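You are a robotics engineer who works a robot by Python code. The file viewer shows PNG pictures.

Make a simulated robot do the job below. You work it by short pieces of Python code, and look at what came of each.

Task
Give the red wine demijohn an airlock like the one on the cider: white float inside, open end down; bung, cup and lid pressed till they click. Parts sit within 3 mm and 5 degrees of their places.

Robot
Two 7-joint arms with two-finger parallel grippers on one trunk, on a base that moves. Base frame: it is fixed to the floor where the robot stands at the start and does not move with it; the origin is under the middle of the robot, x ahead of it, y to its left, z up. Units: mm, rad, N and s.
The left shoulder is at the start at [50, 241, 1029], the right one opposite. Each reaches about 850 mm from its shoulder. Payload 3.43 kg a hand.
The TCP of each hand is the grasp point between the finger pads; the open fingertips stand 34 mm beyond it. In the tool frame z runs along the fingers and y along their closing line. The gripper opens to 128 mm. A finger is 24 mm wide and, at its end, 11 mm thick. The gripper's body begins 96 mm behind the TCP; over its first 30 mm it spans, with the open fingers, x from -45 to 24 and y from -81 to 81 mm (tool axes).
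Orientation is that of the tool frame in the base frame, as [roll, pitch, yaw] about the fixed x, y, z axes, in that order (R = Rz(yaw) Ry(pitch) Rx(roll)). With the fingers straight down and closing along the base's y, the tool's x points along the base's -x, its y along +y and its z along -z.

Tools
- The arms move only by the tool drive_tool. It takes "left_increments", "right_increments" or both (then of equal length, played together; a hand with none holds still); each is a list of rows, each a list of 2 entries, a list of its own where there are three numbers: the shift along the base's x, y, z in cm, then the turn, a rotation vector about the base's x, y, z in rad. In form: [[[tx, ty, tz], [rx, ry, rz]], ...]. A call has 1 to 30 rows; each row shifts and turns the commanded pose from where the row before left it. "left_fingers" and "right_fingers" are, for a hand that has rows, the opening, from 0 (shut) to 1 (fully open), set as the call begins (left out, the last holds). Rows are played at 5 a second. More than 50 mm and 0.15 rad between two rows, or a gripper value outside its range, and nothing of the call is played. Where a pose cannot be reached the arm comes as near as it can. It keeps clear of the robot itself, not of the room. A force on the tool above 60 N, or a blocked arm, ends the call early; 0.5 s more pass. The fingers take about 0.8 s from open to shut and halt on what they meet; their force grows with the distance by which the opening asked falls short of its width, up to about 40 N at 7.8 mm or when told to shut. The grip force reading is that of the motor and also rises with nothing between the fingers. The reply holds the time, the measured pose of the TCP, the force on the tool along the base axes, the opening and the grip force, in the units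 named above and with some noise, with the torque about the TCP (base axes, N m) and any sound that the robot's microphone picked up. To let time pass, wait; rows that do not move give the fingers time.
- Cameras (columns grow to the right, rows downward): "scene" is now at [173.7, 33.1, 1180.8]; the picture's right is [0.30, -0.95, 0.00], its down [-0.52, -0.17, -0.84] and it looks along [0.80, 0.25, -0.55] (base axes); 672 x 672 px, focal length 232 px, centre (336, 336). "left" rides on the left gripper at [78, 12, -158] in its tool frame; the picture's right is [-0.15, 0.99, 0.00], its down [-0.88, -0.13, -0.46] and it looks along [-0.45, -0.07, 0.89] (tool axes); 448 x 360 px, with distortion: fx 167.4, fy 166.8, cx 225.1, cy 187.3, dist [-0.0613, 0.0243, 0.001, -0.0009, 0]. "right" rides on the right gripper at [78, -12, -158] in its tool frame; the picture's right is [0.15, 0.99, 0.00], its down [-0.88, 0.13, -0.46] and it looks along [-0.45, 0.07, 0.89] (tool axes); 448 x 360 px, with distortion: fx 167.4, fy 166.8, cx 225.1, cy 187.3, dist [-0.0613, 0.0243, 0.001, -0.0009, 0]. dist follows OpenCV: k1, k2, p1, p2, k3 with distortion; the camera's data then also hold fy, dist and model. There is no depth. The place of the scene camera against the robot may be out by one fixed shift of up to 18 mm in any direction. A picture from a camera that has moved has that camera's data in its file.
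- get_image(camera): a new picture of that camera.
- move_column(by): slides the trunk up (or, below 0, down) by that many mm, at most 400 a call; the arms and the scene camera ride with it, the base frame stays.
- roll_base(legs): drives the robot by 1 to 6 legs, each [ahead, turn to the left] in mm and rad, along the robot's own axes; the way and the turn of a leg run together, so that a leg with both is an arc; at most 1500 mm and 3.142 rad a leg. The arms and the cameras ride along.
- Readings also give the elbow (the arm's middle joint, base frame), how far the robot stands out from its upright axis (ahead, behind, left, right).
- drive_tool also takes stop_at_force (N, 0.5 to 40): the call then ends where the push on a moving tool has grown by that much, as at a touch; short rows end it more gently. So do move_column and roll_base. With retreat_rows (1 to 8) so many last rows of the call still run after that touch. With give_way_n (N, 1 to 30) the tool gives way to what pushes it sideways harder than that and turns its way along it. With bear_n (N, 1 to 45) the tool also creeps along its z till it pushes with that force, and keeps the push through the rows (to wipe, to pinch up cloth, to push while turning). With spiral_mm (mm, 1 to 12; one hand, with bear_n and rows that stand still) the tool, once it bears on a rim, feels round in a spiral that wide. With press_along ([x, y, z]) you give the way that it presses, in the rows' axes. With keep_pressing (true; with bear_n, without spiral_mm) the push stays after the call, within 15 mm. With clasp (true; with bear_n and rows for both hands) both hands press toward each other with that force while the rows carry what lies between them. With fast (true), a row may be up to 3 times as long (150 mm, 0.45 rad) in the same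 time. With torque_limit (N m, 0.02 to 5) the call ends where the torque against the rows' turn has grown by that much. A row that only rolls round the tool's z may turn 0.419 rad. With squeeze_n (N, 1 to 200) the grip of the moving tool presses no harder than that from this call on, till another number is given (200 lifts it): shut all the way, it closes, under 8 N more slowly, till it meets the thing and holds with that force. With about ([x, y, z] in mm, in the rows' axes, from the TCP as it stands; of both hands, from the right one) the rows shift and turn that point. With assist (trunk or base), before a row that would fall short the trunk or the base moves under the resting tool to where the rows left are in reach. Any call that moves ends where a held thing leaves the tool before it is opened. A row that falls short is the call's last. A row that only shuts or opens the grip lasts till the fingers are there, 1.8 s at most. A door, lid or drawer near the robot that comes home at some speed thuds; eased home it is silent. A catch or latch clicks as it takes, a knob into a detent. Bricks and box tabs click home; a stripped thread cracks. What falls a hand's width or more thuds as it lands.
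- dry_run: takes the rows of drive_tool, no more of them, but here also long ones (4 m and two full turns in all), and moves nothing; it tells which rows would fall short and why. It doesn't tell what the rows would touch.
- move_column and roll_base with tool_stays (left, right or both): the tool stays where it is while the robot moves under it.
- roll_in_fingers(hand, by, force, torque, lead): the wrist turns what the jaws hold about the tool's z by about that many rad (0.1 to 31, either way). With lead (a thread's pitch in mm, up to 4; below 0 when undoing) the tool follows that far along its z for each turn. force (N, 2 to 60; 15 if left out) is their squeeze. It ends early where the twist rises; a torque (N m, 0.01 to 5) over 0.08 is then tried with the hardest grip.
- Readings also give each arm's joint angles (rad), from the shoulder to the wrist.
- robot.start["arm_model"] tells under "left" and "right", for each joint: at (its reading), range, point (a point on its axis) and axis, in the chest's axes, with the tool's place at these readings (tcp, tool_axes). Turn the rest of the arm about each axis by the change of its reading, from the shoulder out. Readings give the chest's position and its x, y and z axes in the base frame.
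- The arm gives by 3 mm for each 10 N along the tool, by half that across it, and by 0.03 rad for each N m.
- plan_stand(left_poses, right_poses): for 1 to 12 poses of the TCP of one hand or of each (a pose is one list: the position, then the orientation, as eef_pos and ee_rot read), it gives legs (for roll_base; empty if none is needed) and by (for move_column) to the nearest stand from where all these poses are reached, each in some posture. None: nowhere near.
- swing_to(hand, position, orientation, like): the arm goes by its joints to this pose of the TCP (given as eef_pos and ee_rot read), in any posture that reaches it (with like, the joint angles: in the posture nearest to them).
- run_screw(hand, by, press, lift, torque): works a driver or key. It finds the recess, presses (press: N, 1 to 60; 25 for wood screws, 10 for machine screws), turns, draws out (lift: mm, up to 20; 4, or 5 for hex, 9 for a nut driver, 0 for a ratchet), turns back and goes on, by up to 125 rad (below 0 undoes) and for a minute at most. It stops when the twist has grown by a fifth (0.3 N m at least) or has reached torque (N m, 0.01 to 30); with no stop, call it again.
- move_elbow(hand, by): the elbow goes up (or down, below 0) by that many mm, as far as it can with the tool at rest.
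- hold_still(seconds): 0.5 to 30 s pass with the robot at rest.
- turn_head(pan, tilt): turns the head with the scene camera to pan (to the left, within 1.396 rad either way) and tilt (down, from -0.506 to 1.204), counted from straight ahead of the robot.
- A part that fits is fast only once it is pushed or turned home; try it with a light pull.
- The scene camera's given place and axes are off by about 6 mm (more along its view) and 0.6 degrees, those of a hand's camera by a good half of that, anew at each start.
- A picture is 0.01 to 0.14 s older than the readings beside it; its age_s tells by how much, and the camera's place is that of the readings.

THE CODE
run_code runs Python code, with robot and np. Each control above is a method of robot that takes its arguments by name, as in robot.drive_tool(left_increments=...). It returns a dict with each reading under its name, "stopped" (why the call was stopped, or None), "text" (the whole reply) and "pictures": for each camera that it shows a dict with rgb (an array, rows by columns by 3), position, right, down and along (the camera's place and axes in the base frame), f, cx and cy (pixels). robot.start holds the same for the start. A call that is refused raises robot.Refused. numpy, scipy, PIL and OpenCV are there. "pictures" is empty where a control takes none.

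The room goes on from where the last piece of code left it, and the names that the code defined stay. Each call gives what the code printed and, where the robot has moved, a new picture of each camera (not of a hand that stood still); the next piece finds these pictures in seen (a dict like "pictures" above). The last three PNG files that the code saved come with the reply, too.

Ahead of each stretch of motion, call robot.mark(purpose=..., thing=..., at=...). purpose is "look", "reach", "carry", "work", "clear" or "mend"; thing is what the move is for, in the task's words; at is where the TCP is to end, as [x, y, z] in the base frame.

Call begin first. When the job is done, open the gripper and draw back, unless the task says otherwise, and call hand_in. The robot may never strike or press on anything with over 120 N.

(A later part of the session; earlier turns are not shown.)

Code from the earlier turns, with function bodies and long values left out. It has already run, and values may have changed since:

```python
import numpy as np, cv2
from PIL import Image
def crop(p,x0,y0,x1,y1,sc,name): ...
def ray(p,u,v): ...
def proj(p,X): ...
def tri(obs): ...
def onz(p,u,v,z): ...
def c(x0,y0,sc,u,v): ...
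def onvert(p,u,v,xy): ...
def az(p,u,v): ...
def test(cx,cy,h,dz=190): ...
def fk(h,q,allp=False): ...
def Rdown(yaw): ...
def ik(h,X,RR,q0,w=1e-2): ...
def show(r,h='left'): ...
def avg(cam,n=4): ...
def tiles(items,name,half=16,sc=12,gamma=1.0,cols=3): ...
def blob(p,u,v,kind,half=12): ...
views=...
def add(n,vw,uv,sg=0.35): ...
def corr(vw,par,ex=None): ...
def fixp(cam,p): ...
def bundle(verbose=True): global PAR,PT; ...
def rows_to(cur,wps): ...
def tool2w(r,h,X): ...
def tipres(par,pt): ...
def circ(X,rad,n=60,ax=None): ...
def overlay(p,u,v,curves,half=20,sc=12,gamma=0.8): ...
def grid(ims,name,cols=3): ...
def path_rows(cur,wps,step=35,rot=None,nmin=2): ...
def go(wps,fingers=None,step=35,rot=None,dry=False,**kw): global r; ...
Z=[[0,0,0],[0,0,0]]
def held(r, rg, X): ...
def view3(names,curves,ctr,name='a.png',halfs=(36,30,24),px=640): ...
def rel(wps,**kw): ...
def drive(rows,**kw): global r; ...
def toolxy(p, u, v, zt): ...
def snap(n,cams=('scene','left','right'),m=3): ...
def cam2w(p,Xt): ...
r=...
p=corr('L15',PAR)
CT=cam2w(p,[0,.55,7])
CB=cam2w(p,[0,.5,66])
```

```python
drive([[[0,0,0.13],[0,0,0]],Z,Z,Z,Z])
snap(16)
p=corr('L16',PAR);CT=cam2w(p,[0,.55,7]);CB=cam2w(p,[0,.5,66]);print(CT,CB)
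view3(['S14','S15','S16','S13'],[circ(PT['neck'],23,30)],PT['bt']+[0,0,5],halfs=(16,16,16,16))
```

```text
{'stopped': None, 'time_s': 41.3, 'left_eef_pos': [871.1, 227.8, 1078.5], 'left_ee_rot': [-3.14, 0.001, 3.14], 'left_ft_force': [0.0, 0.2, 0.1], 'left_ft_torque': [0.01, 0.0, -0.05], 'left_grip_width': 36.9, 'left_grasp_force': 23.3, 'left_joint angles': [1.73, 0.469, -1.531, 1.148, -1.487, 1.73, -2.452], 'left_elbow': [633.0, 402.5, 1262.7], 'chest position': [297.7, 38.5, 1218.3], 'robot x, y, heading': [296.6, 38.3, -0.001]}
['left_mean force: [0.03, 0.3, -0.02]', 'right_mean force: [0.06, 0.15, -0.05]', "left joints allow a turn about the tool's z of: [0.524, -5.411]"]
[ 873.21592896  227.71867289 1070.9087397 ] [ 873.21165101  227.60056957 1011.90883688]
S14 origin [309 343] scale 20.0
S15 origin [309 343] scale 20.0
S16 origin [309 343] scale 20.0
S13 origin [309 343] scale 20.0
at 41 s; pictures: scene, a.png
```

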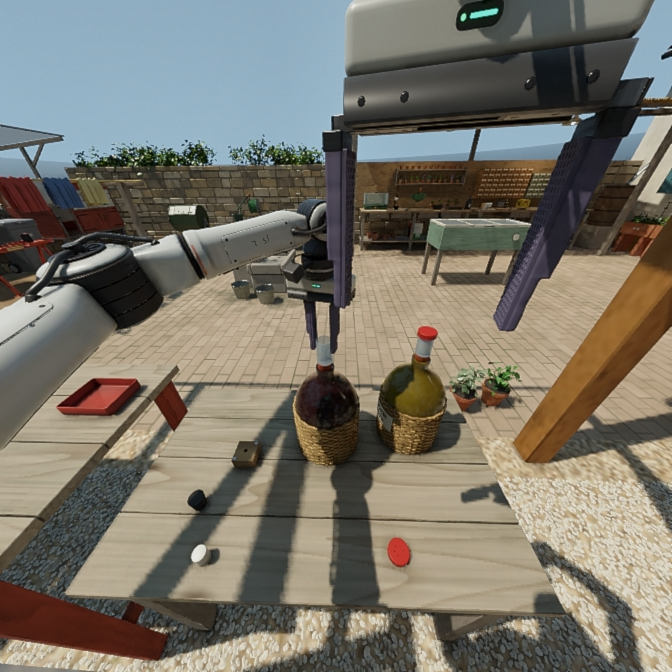

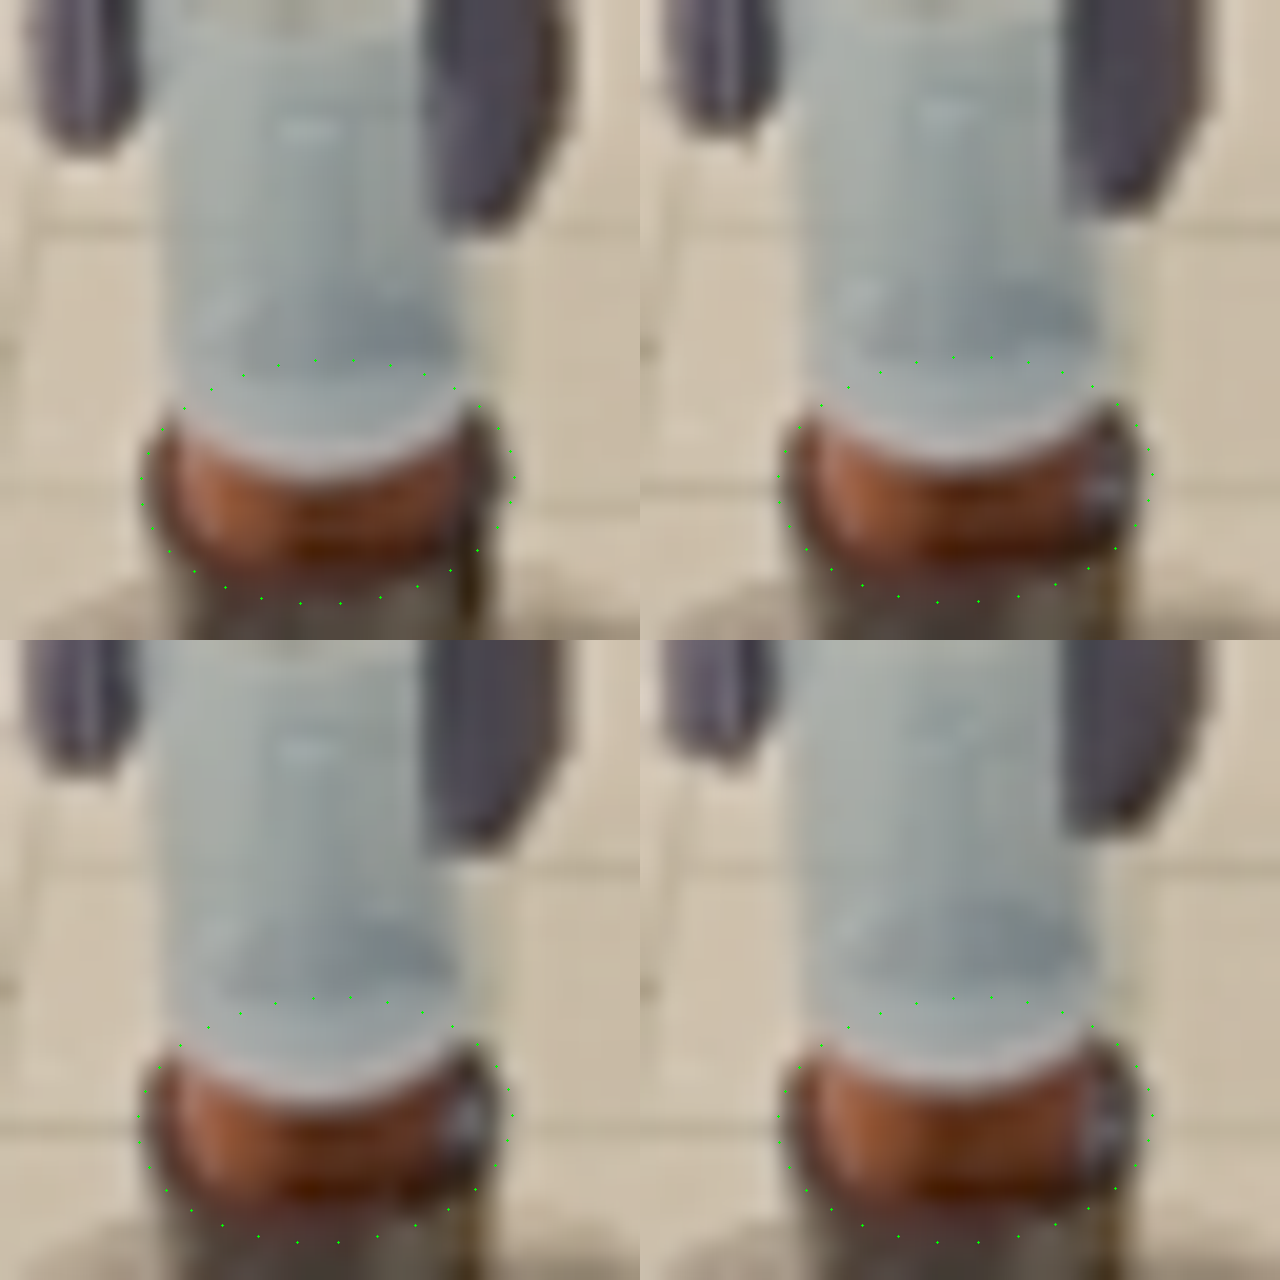

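```python
drive([[[0,0,0.15],[0,0,0]],Z,Z,Z])
snap(17)
p=corr('L17',PAR);CT=cam2w(p,[0,.55,7]);CB=cam2w(p,[0,.5,66]);print(CT,CB)
view3(['S16','S17'],[circ(PT['neck'],23,30)],PT['bt']+[0,0,5],halfs=(16,16,16,16))
```

```text
{'stopped': None, 'time_s': 42.2, 'left_eef_pos': [871.5, 227.4, 1079.4], 'left_ee_rot': [-3.14, 0.001, 3.14], 'left_ft_force': [0.9, -0.1, 0.2], 'left_ft_torque': [-0.01, -0.04, 0.0], 'left_grip_width': 36.9, 'left_grasp_force': 22.5, 'left_joint angles': [1.731, 0.468, -1.531, 1.145, -1.485, 1.733, -2.454], 'left_elbow': [632.3, 398.3, 1263.7], 'chest position': [297.8, 38.5, 1218.3], 'robot x, y, heading': [296.6, 38.3, -0.001]}
['left_mean force: [0.33, 0.06, -0.66]', 'right_mean force: [0.0, 0.18, -0.34]', "left joints allow a turn about the tool's z of: [0.524, -5.411]"]
[ 872.67687042  229.0170156  1072.92810369] [ 872.61631521  228.92331411 1013.92818798]
S16 origin [309 343] scale 20.0
S17 origin [309 343] scale 20.0
at 42 s; pictures: scene, a.png
```

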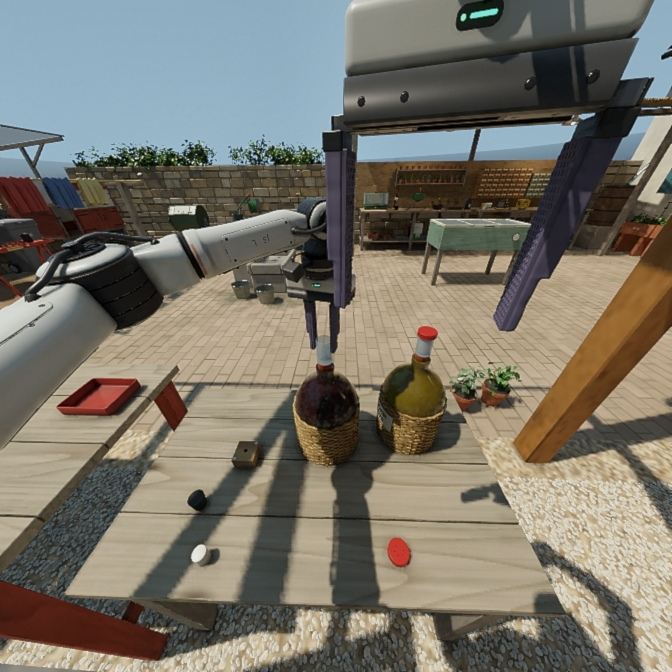

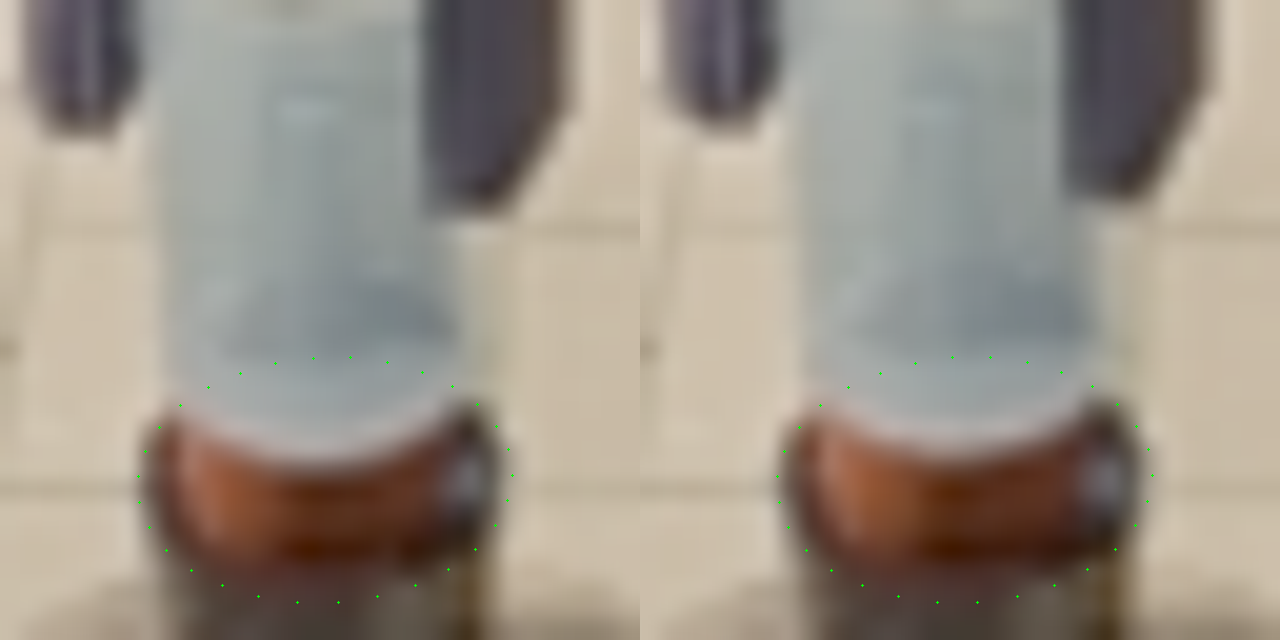

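```python
robot.mark(purpose='mend',thing='cup',at=[871.5,227.6,1091])
drive([[[0,0,0.4],[0,0,0]]]*3)
snap(18)
p=corr('L18',PAR);CT=cam2w(p,[0,.55,7]);CB=cam2w(p,[0,.5,66]);print(CT,CB)
view3(['S18','L18','R18'],[circ(PT['neck'],23,30),circ(PT['bt'],18,30)],PT['bt']+[0,0,5],halfs=(16,24,16,16))
```

```text
{'stopped': None, 'time_s': 43.3, 'left_eef_pos': [871.4, 227.3, 1091.4], 'left_ee_rot': [-3.14, 0.001, 3.14], 'left_ft_force': [0.0, -0.7, 0.0], 'left_ft_torque': [0.01, 0.01, 0.0], 'left_grip_width': 36.9, 'left_grasp_force': 22.6, 'left_joint angles': [1.751, 0.461, -1.522, 1.129, -1.478, 1.754, -2.461], 'left_elbow': [633.1, 398.9, 1273.3], 'chest position': [297.7, 38.5, 1218.3], 'robot x, y, heading': [296.6, 38.3, -0.001]}
["left joints allow a turn about the tool's z of: [0.524, -5.411]"]
[ 872.59919774  227.75474028 1085.34311529] [ 872.5490739   227.65630928 1026.34319751]
S18 origin [309 343] scale 20.0
L18 origin [202 136] scale 13.333333333333334
R18 origin [254 191] scale 20.0
at 43 s; pictures: scene, left, a.png
```

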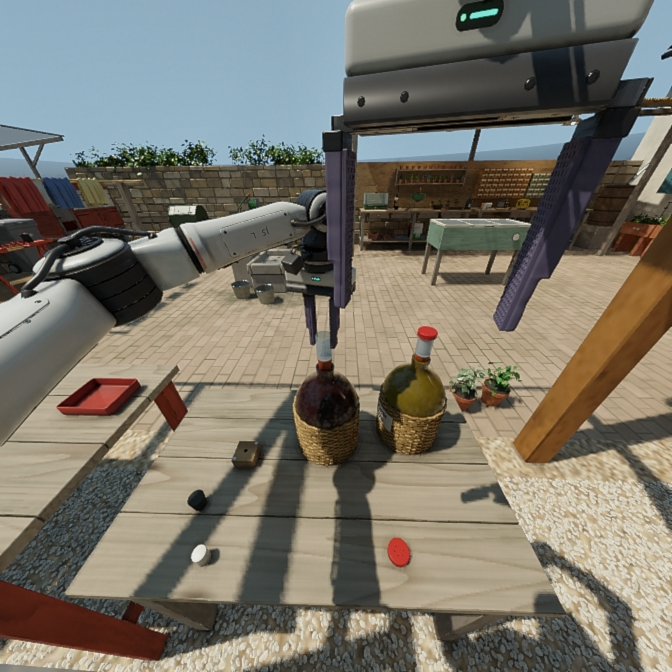

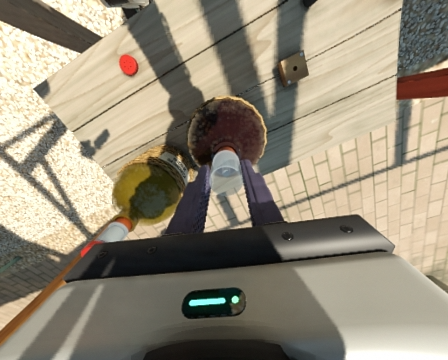

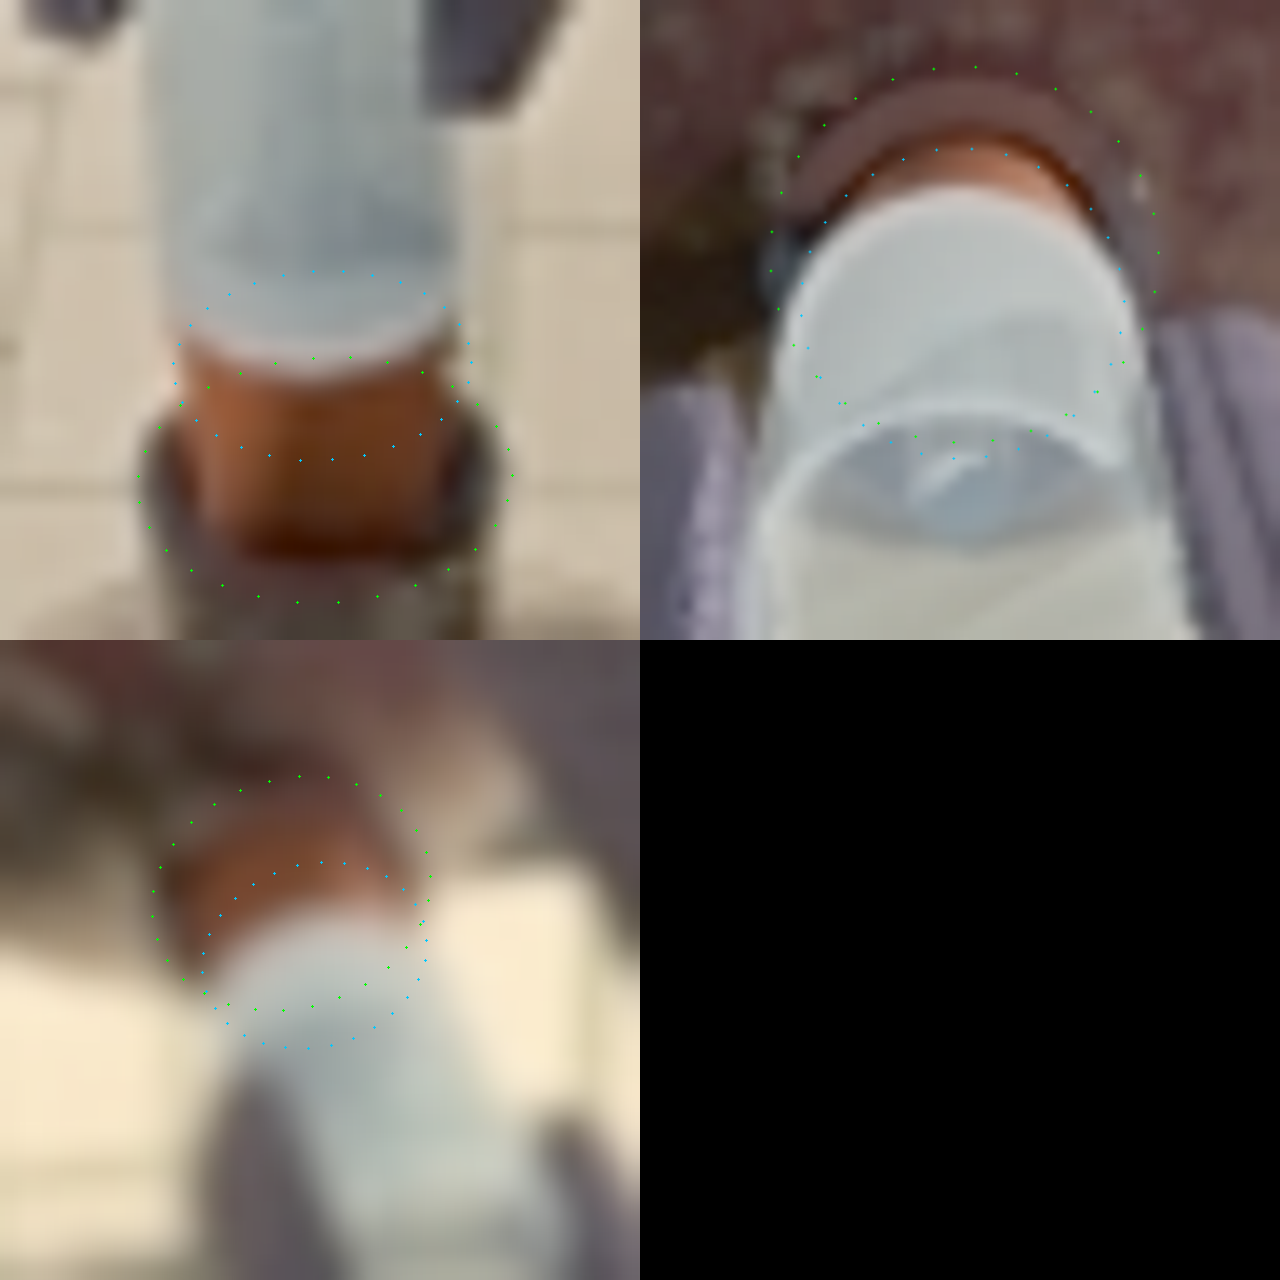

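```python
robot.mark(purpose='mend',thing='bung',at=[871.5,227.6,1077.5])
drive([[[0,0.004,-0.3],[0,0,0]]]*8,stop_at_force=24)
snap(19)
p=corr('L19',PAR);CT=cam2w(p,[0,.55,7]);CB=cam2w(p,[0,.5,66]);print(CT,CB)
view3(['S19','S12'],[circ(PT['neck'],23,30)],PT['bt']+[0,0,5],halfs=(16,16))
```

```text
{'stopped': None, 'time_s': 45.1, 'left_eef_pos': [871.1, 227.5, 1075.2], 'left_ee_rot': [-3.141, 0.005, 3.14], 'left_ft_force': [-0.5, 2.1, 16.0], 'left_ft_torque': [0.12, 0.06, -0.01], 'left_grip_width': 36.9, 'left_grasp_force': 23.0, 'left_joint angles': [1.723, 0.475, -1.529, 1.155, -1.494, 1.724, -2.449], 'left_elbow': [629.9, 400.9, 1261.3], 'chest position': [296.9, 38.0, 1219.1], 'robot x, y, heading': [296.6, 38.3, -0.001]}
["left joints allow a turn about the tool's z of: [0.524, -5.411]"]
[ 872.10809878  227.62534672 1070.39010955] [ 872.45729002  227.49342177 1011.39126921]
S19 origin [309 343] scale 20.0
S12 origin [309 343] scale 20.0
at 45 s; pictures: scene, left, a.png
```

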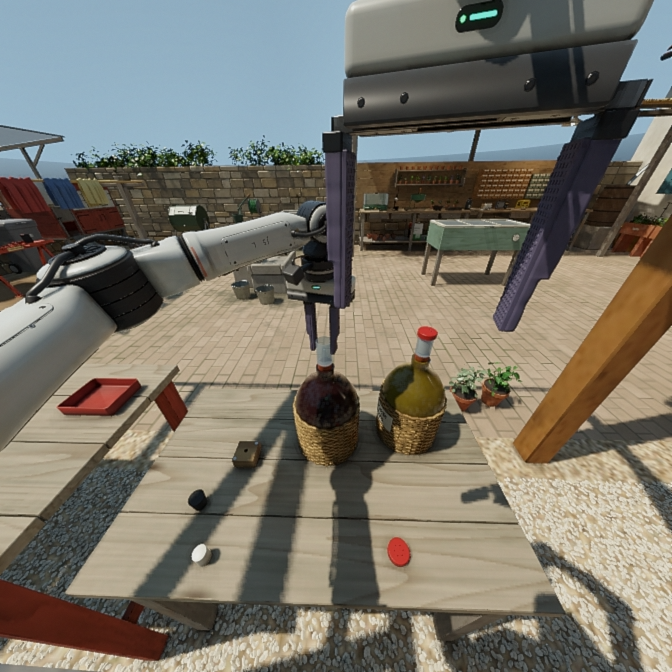

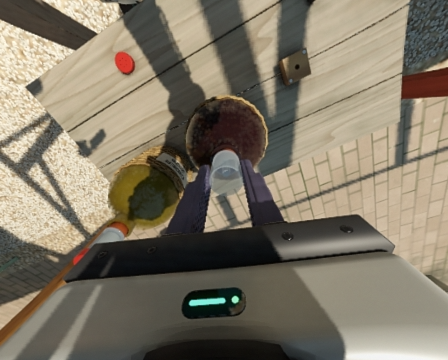

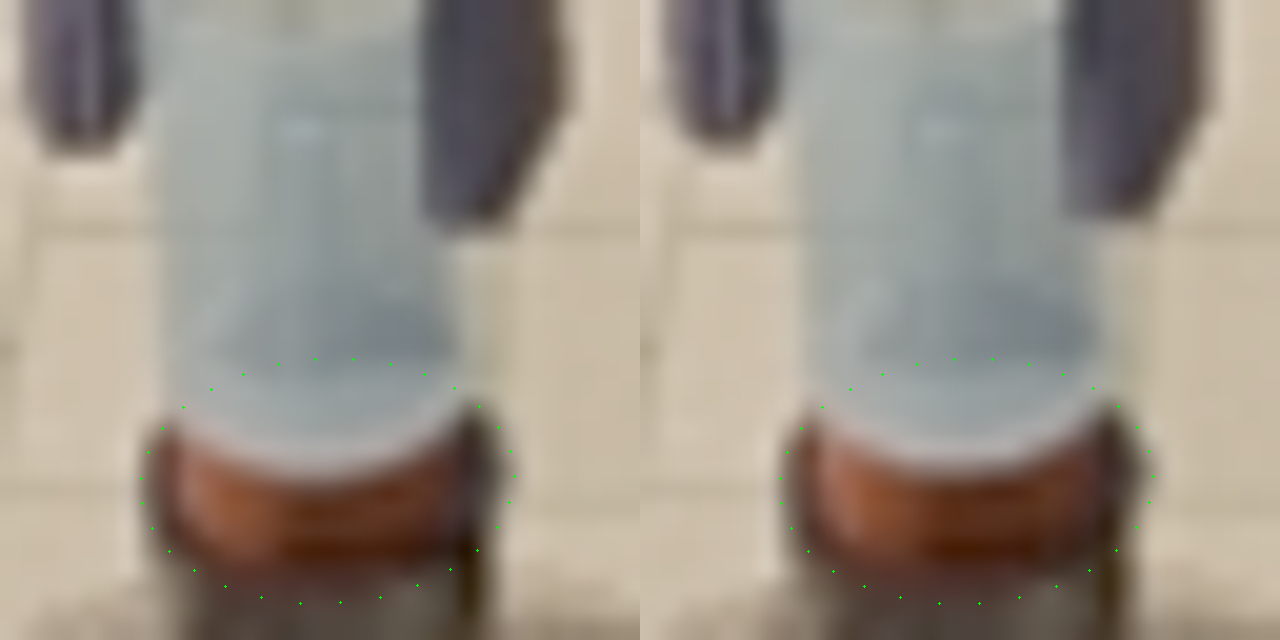

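```python
drive([[[0,0.01,-0.2],[0,0,0]]]*4+[Z,Z])
snap(20)
p=corr('L20',PAR);CT=cam2w(p,[0,.55,7]);CB=cam2w(p,[0,.5,66]);print(CT,CB)
view3(['S20','L20'],[circ(PT['neck'],23,30)],PT['bt']+[0,0,5],halfs=(16,24))
```

```text
{'stopped': None, 'time_s': 46.4, 'left_eef_pos': [869.4, 227.4, 1075.9], 'left_ee_rot': [-3.142, 0.014, -3.141], 'left_ft_force': [-0.6, 3.3, 26.7], 'left_ft_torque': [0.15, 0.0, -0.04], 'left_grip_width': 37.1, 'left_grasp_force': 22.9, 'left_joint angles': [1.719, 0.476, -1.527, 1.162, -1.499, 1.717, -2.447], 'left_elbow': [630.7, 402.8, 1264.9], 'chest position': [295.3, 37.5, 1217.6], 'robot x, y, heading': [296.6, 38.3, -0.001]}
['left_mean force: [-0.94, 2.61, 26.74]', 'right_mean force: [0.13, 0.29, 0.14]', "left joints allow a turn about the tool's z of: [0.524, -5.411]"]
[ 872.52579108  228.621882   1069.94176466] [ 873.34524081  228.46138914 1010.94765272]
S20 origin [309 343] scale 20.0
L20 origin [201 139] scale 13.333333333333334
at 46 s; pictures: scene, a.png
```

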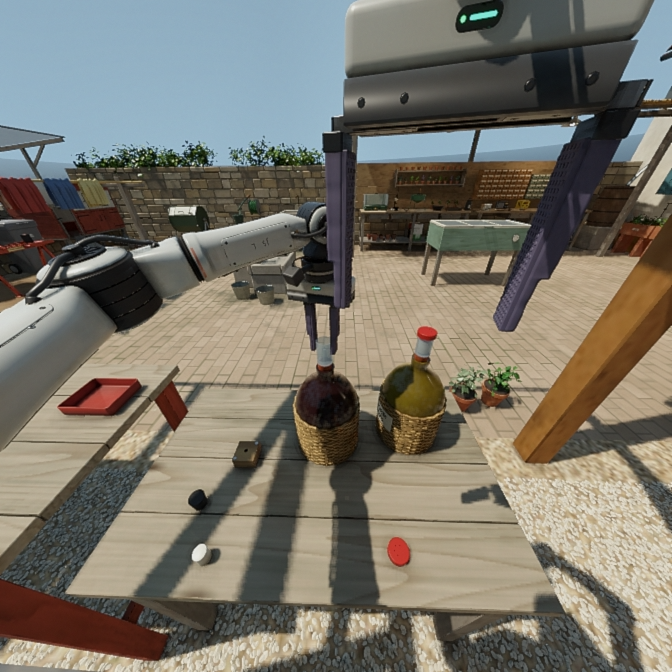

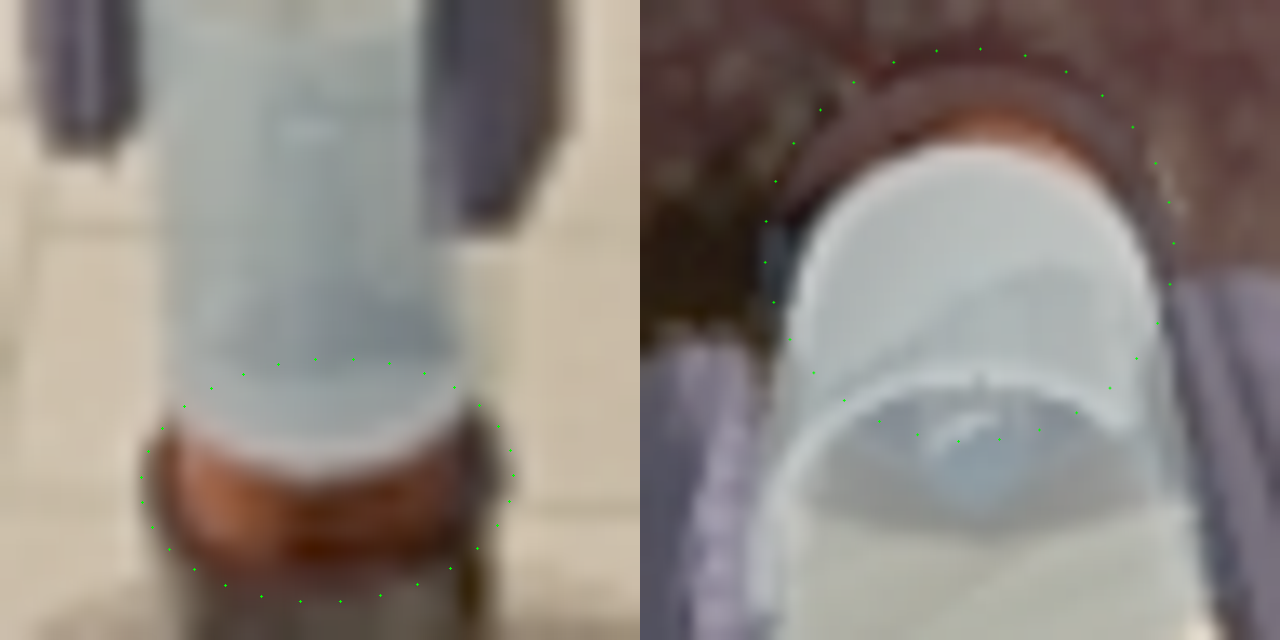

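```python
robot.mark(purpose='mend',thing='bung',at=[871.5,227.6,1079])
drive([[[0,-0.018,0.5],[0,0,0]]]*3+[[[0,-0.018,0.3],[0,0,0]],[[0,0,0.15],[0,0,0]],[[0,0,0.1],[0,0,0]],Z,Z,Z])
snap(21,('left',))
p=corr('L21',PAR);print(cam2w(p,[0,.5,66]))
```

```text
{'stopped': None, 'time_s': 48.3, 'left_eef_pos': [870.9, 227.2, 1079.0], 'left_ee_rot': [3.14, 0.004, 3.141], 'left_ft_force': [0.9, 0.0, -0.6], 'left_ft_torque': [0.01, -0.11, 0.01], 'left_grip_width': 36.9, 'left_grasp_force': 22.7, 'left_joint angles': [1.73, 0.471, -1.525, 1.154, -1.491, 1.733, -2.449], 'left_elbow': [631.4, 403.5, 1263.6], 'chest position': [296.4, 38.7, 1219.3], 'robot x, y, heading': [296.6, 38.3, -0.001]}
['left_mean force: [1.12, -0.17, -1.72]', 'right_mean force: [0.02, -0.23, 0.36]', "left joints allow a turn about the tool's z of: [0.524, -5.411]"]
[ 873.16914896  228.67425378 1014.27013248]
at 48 s; pictures: scene, left
```

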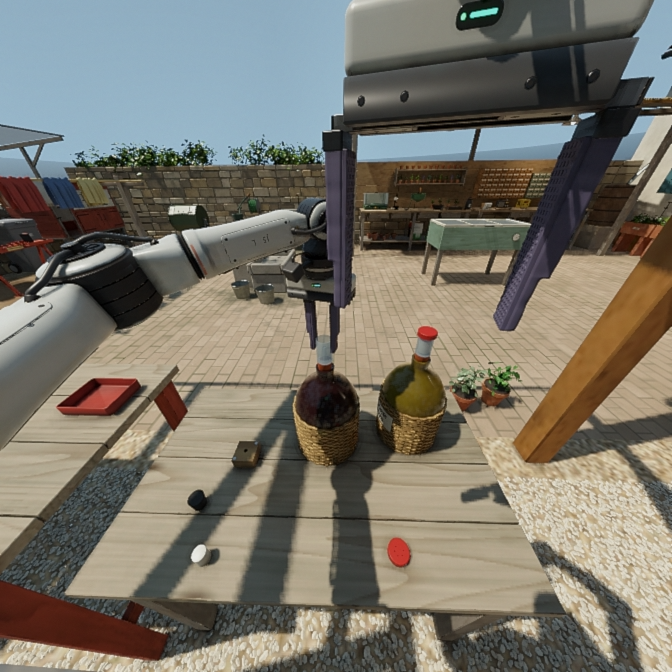

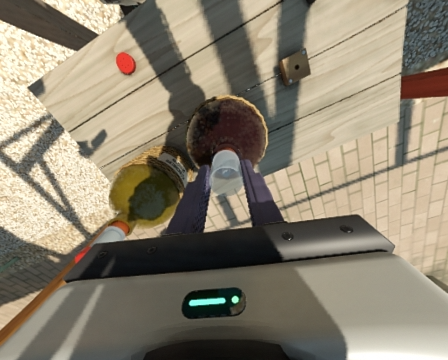

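```python
snap(21,('scene','left','right'),m=5)
view3(['S21','S16','L21','L16'],[circ(PT['neck'],23,30)],PT['bt']+[0,0,5],halfs=(16,16,24,24))
def edge_prof(vw):
    a=views[vw][1]['rgb'].astype(float)
    pr=(a[350:376,323:327,0]-a[350:376,323:327,2]).mean(1)
    b=a[350:376,323:327,2].mean(1)
    # cup's lower edge: blue falls; neck rim: redness falls
    i=np.argmax(b<80);e1=350+i-1+(b[i-1]-80)/(b[i-1]-b[i])
    return round(e1,2),pr[12:24].round()
for n in (12,13,14,15,16,17,18,19,20,21): print(n,*edge_prof('S%d'%n),views['S%d'%n][1]['position'])
```

```text
S21 origin [309 343] scale 20.0
S16 origin [309 343] scale 20.0
L21 origin [201 138] scale 13.333333333333334
L16 origin [202 138] scale 13.333333333333334
12 365.8 [-11.  -8.  -3.   9.  26.  41.  46.  42.  34.  28.  21.  16.] [ 469.7   70.3 1371.3]
13 364.75 [-8. -2. 12. 30. 44. 50. 48. 42. 33. 25. 19. 14.] [ 471.    70.6 1370.8]
14 366.26 [-12.  -9.  -4.   6.  22.  36.  44.  44.  37.  28.  21.  16.] [ 469.2   70.3 1371.4]
15 365.62 [-10.  -6.   0.  12.  28.  41.  45.  41.  34.  26.  20.  15.] [ 471.2   70.7 1370.8]
16 365.55 [-10.  -6.   3.  14.  29.  40.  44.  40.  33.  26.  20.  16.] [ 471.3   70.7 1370.8]
17 365.06 [-8. -3. 10. 28. 41. 46. 44. 38. 31. 24. 20. 15.] [ 471.4   70.7 1370.8]
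18 361.07 [46. 54. 54. 51. 46. 42. 36. 30. 24. 21. 18. 14.] [ 471.3   70.7 1370.8]
19 366.22 [-11.  -9.  -4.   7.  23.  36.  44.  42.  36.  27.  21.  17.] [ 469.6   70.4 1371.3]
20 366.15 [-12.  -8.  -3.   8.  22.  36.  41.  40.  33.  26.  20.  17.] [ 468.5   70.1 1371.3]
21 364.7 [-8. -0. 13. 32. 49. 55. 54. 47. 36. 27. 20. 15.] [ 471.6   70.8 1370.7]
at 48 s; pictures: a.png
```

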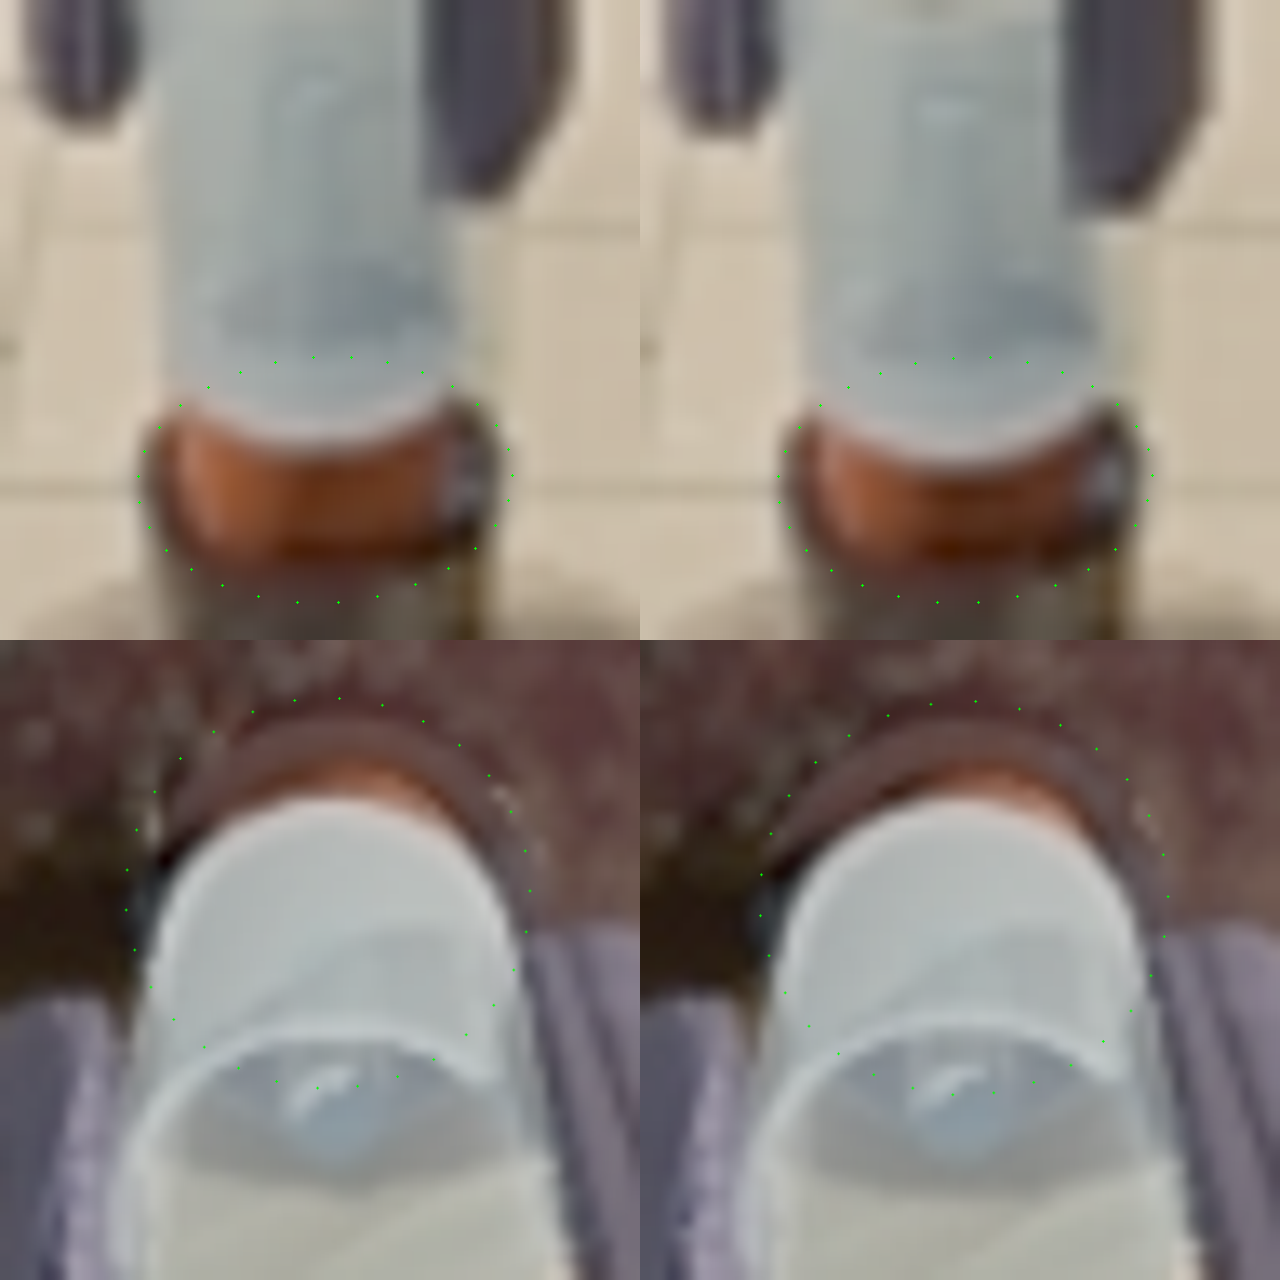

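```python
robot.mark(purpose='mend',thing='bung',at=[871.2,227.4,1121])
drive([[[0,0,0.6],[0,0,0]]]+[[[0,0,1.0],[0,0,0]]]*3+[[[0,0,0.6],[0,0,0]]])
snap(22)
p=corr('L22',PAR);CT=cam2w(p,[0,.55,7]);CB=cam2w(p,[0,.5,66]);BB=cam2w(p,[0,.5,100]);print(CT,CB,BB)
view3(['S22','L22','R22'],[circ(PT['neck'],23,30),circ(PT['neck'],17,30),circ(CT,18.7,30),circ(CB,18.7,30),circ(BB,15,30)],PT['bt']+[0,0,45],halfs=(32,32,26))
```

```text
{'stopped': None, 'time_s': 49.7, 'left_eef_pos': [870.9, 228.7, 1123.0], 'left_ee_rot': [-3.14, -0.001, 3.139], 'left_ft_force': [1.2, 0.4, -0.3], 'left_ft_torque': [-0.02, -0.01, -0.01], 'left_grip_width': 36.9, 'left_grasp_force': 22.5, 'left_joint angles': [1.798, 0.436, -1.501, 1.079, -1.464, 1.812, -2.478], 'left_elbow': [630.1, 391.7, 1286.6], 'chest position': [296.2, 38.7, 1219.4], 'robot x, y, heading': [296.6, 38.3, -0.001]}
["left joints allow a turn about the tool's z of: [0.524, -5.411]"]
[ 872.52235233  228.559451   1115.01972606] [ 872.44378013  228.38432161 1056.02001711] [ 872.39845241  228.31221305 1022.02012379]
S22 origin [292 313] scale 10.0
L22 origin [193 130] scale 10.0
R22 origin [247 189] scale 12.307692307692308
at 50 s; pictures: scene, left, a.png
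```

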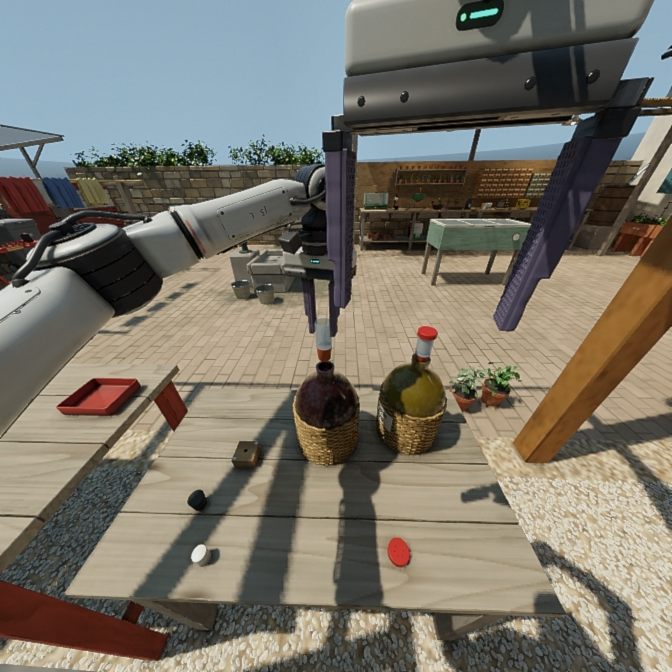

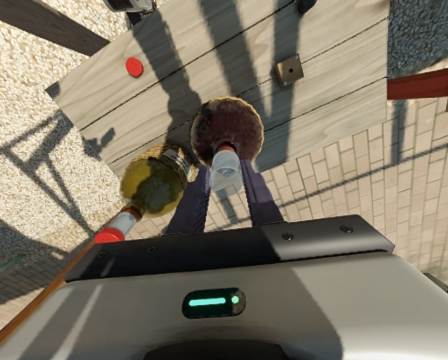

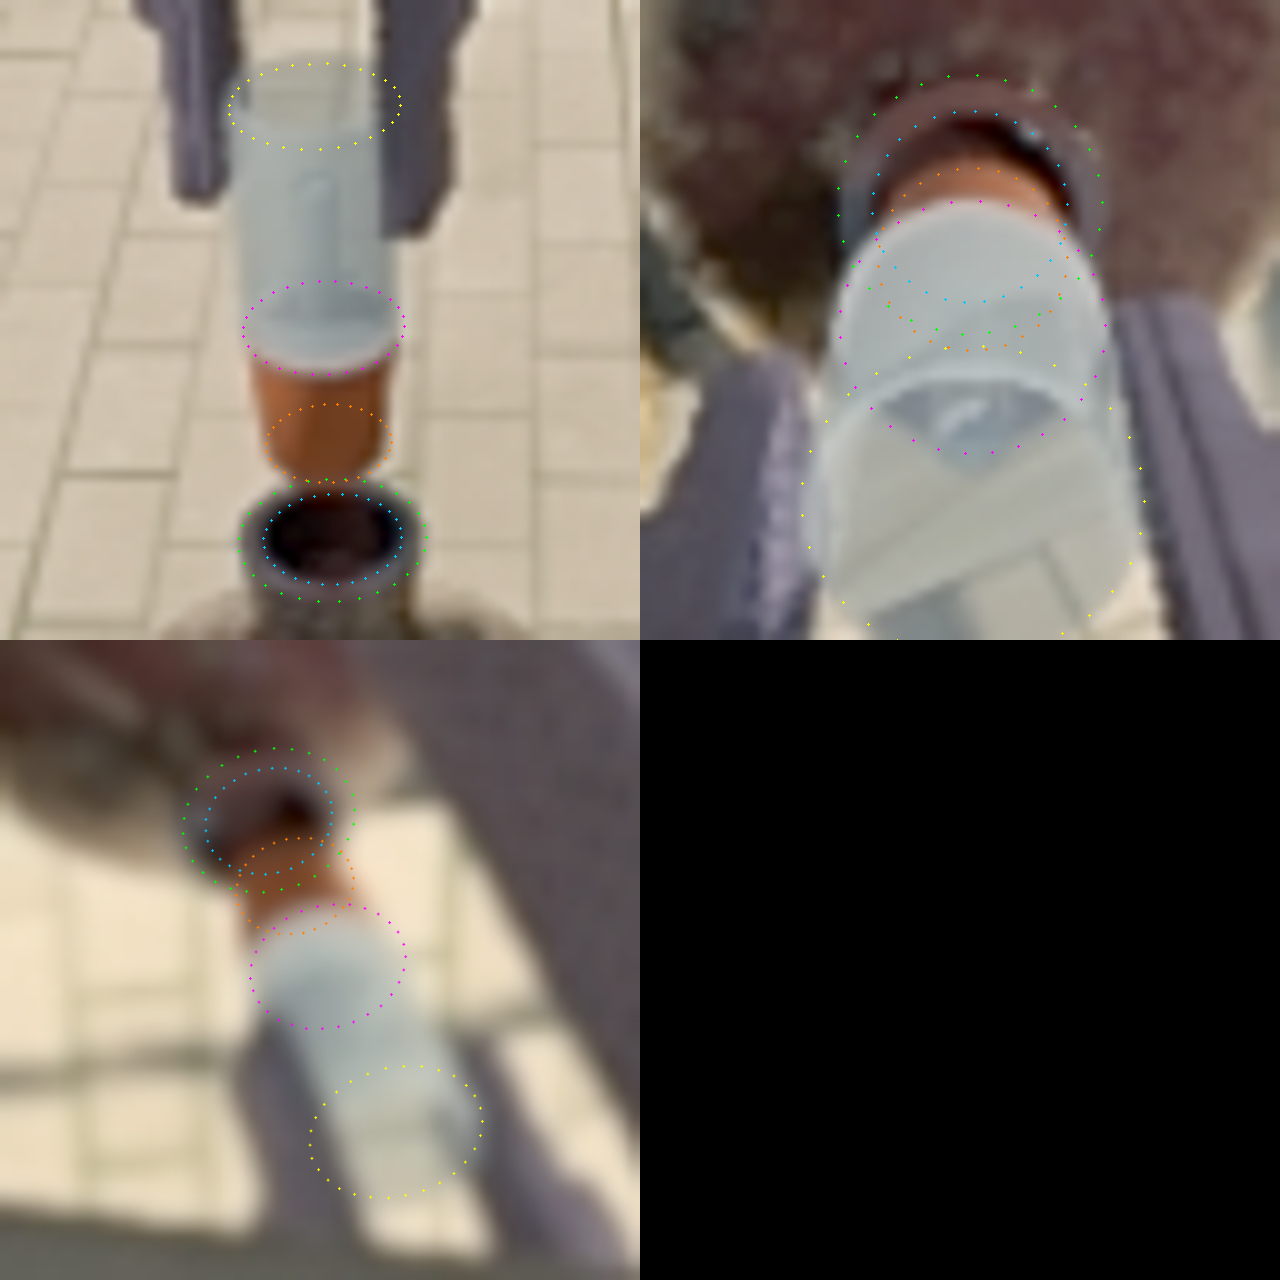

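```python
ims=[]
for vw in ('L11','L12','L18','L22'):
    a=views[vw][1]['rgb'][135:205,210:242]
    ims.append(np.array(Image.fromarray((255*(a/255.)**.8).astype(np.uint8)).resize((32*11,70*11),Image.BICUBIC)))
    pr=views[vw][1]['rgb'][140:200,225:228].astype(float).mean(1)
    print(vw,'B',dict(zip(range(142,156),pr[2:16,2].round().astype(int).tolist())))
    print('  G',dict(zip(range(162,171),pr[22:31,1].round().astype(int).tolist())))
    print('  R',dict(zip(range(191,200),pr[51:60,0].round().astype(int).tolist())))
Image.fromarray(np.hstack(ims)).save('a.png')
```

```text
L11 B {142: 24, 143: 12, 144: 42, 145: 86, 146: 71, 147: 68, 148: 72, 149: 92, 150: 131, 151: 158, 152: 158, 153: 153, 154: 158, 155: 163}
  G {162: 150, 163: 150, 164: 152, 165: 162, 166: 168, 167: 138, 168: 125, 169: 131, 170: 154}
  R {191: 137, 192: 129, 193: 121, 194: 119, 195: 114, 196: 107, 197: 94, 198: 84, 199: 76}
L12 B {142: 19, 143: 19, 144: 35, 145: 33, 146: 29, 147: 25, 148: 27, 149: 58, 150: 147, 151: 165, 152: 160, 153: 157, 154: 157, 155: 158}
  G {162: 150, 163: 150, 164: 151, 165: 162, 166: 169, 167: 138, 168: 125, 169: 131, 170: 154}
  R {191: 148, 192: 141, 193: 135, 194: 133, 195: 130, 196: 139, 197: 122, 198: 110, 199: 94}
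L18 B {142: 36, 143: 36, 144: 34, 145: 19, 146: 14, 147: 35, 148: 39, 149: 61, 150: 145, 151: 165, 152: 162, 153: 158, 154: 159, 155: 160}
  G {162: 152, 163: 152, 164: 153, 165: 164, 166: 172, 167: 141, 168: 126, 169: 132, 170: 155}
  R {191: 143, 192: 135, 193: 131, 194: 130, 195: 128, 196: 130, 197: 105, 198: 93, 199: 85}
L22 B {142: 0, 143: 3, 144: 8, 145: 14, 146: 35, 147: 43, 148: 43, 149: 66, 150: 142, 151: 153, 152: 150, 153: 149, 154: 149, 155: 150}
  G {162: 142, 163: 143, 164: 143, 165: 147, 166: 159, 167: 164, 168: 125, 169: 120, 170: 144}
  R {191: 124, 192: 118, 193: 111, 194: 104, 195: 106, 196: 100, 197: 88, 198: 75, 199: 71}
at 50 s; pictures: a.png
```

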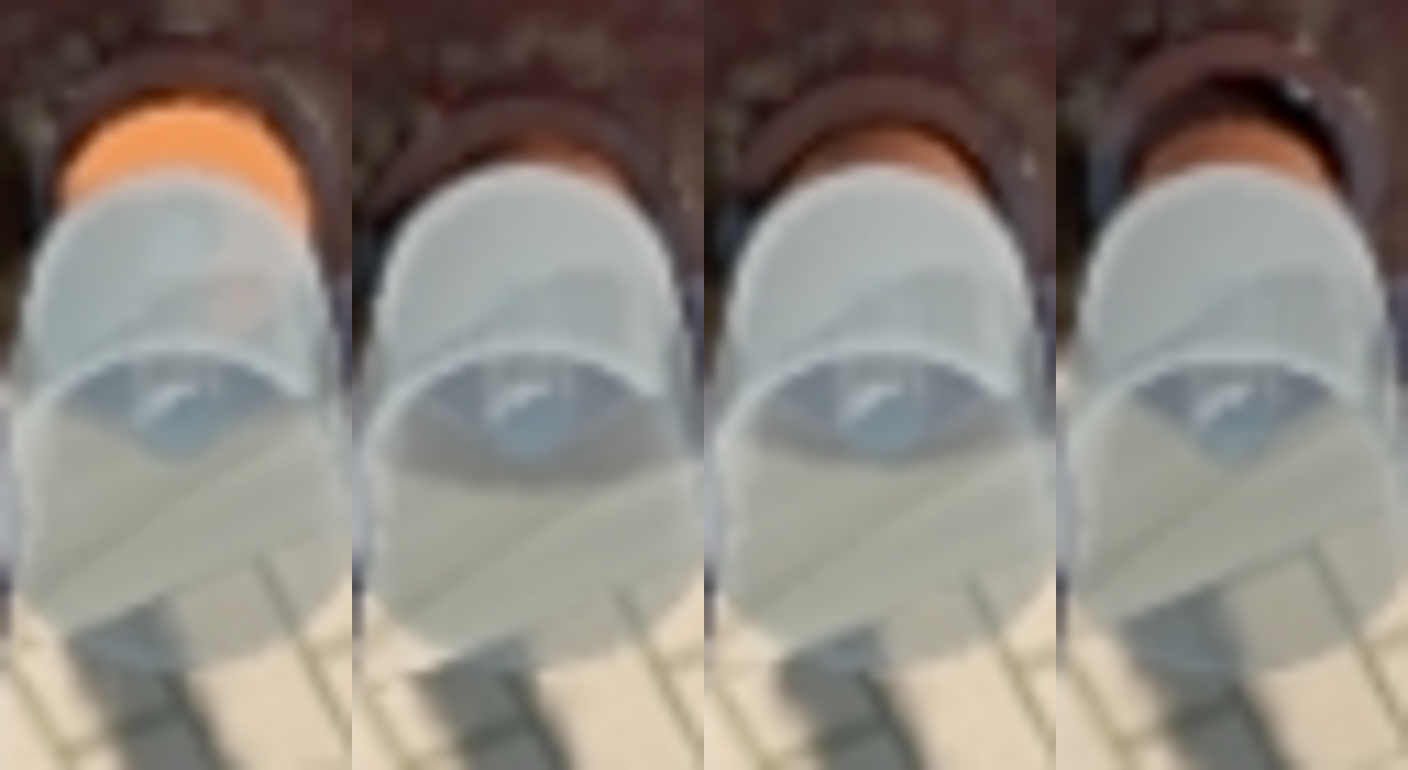

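```python
robot.mark(purpose='mend',thing='bung',at=[869.8,227.6,1076.5])
rows=[[[-0.07,-0.02,-0.6],[0,-0.008,0]],[[-0.07,-0.02,-0.7],[0,-0.008,0]]]+[[[0,0,-0.5],[0,0,0]]]*4+[[[0,0,-0.3],[0,0,0]]]*8
drive(rows,stop_at_force=26)
snap(23)
p=corr('L23',PAR);print(cam2w(p,[0,.5,66]),edge_prof('S23'))
view3(['S23','L23'],[circ(PT['neck'],23,30)],PT['bt']+[0,0,5],halfs=(16,24))
```

```text
{'stopped': None, 'time_s': 52.9, 'left_eef_pos': [869.1, 227.1, 1075.2], 'left_ee_rot': [3.14, 0.026, 3.14], 'left_ft_force': [1.7, 1.5, 18.3], 'left_ft_torque': [0.12, 0.0, -0.02], 'left_grip_width': 36.9, 'left_grasp_force': 22.4, 'left_joint angles': [1.717, 0.489, -1.518, 1.194, -1.511, 1.712, -2.429], 'left_elbow': [628.7, 404.8, 1261.4], 'chest position': [295.5, 37.6, 1218.5], 'robot x, y, heading': [296.6, 38.3, -0.001]}
["left joints allow a turn about the tool's z of: [0.524, -5.411]"]
[ 871.85405708  229.1697362  1010.02447552] (np.float64(366.39), array([-12.,  -8.,  -4.,   4.,  19.,  34.,  45.,  46.,  39.,  28.,  20.,
        15.]))
S23 origin [309 343] scale 20.0
L23 origin [201 140] scale 13.333333333333334
at 53 s; pictures: scene, left, a.png
```

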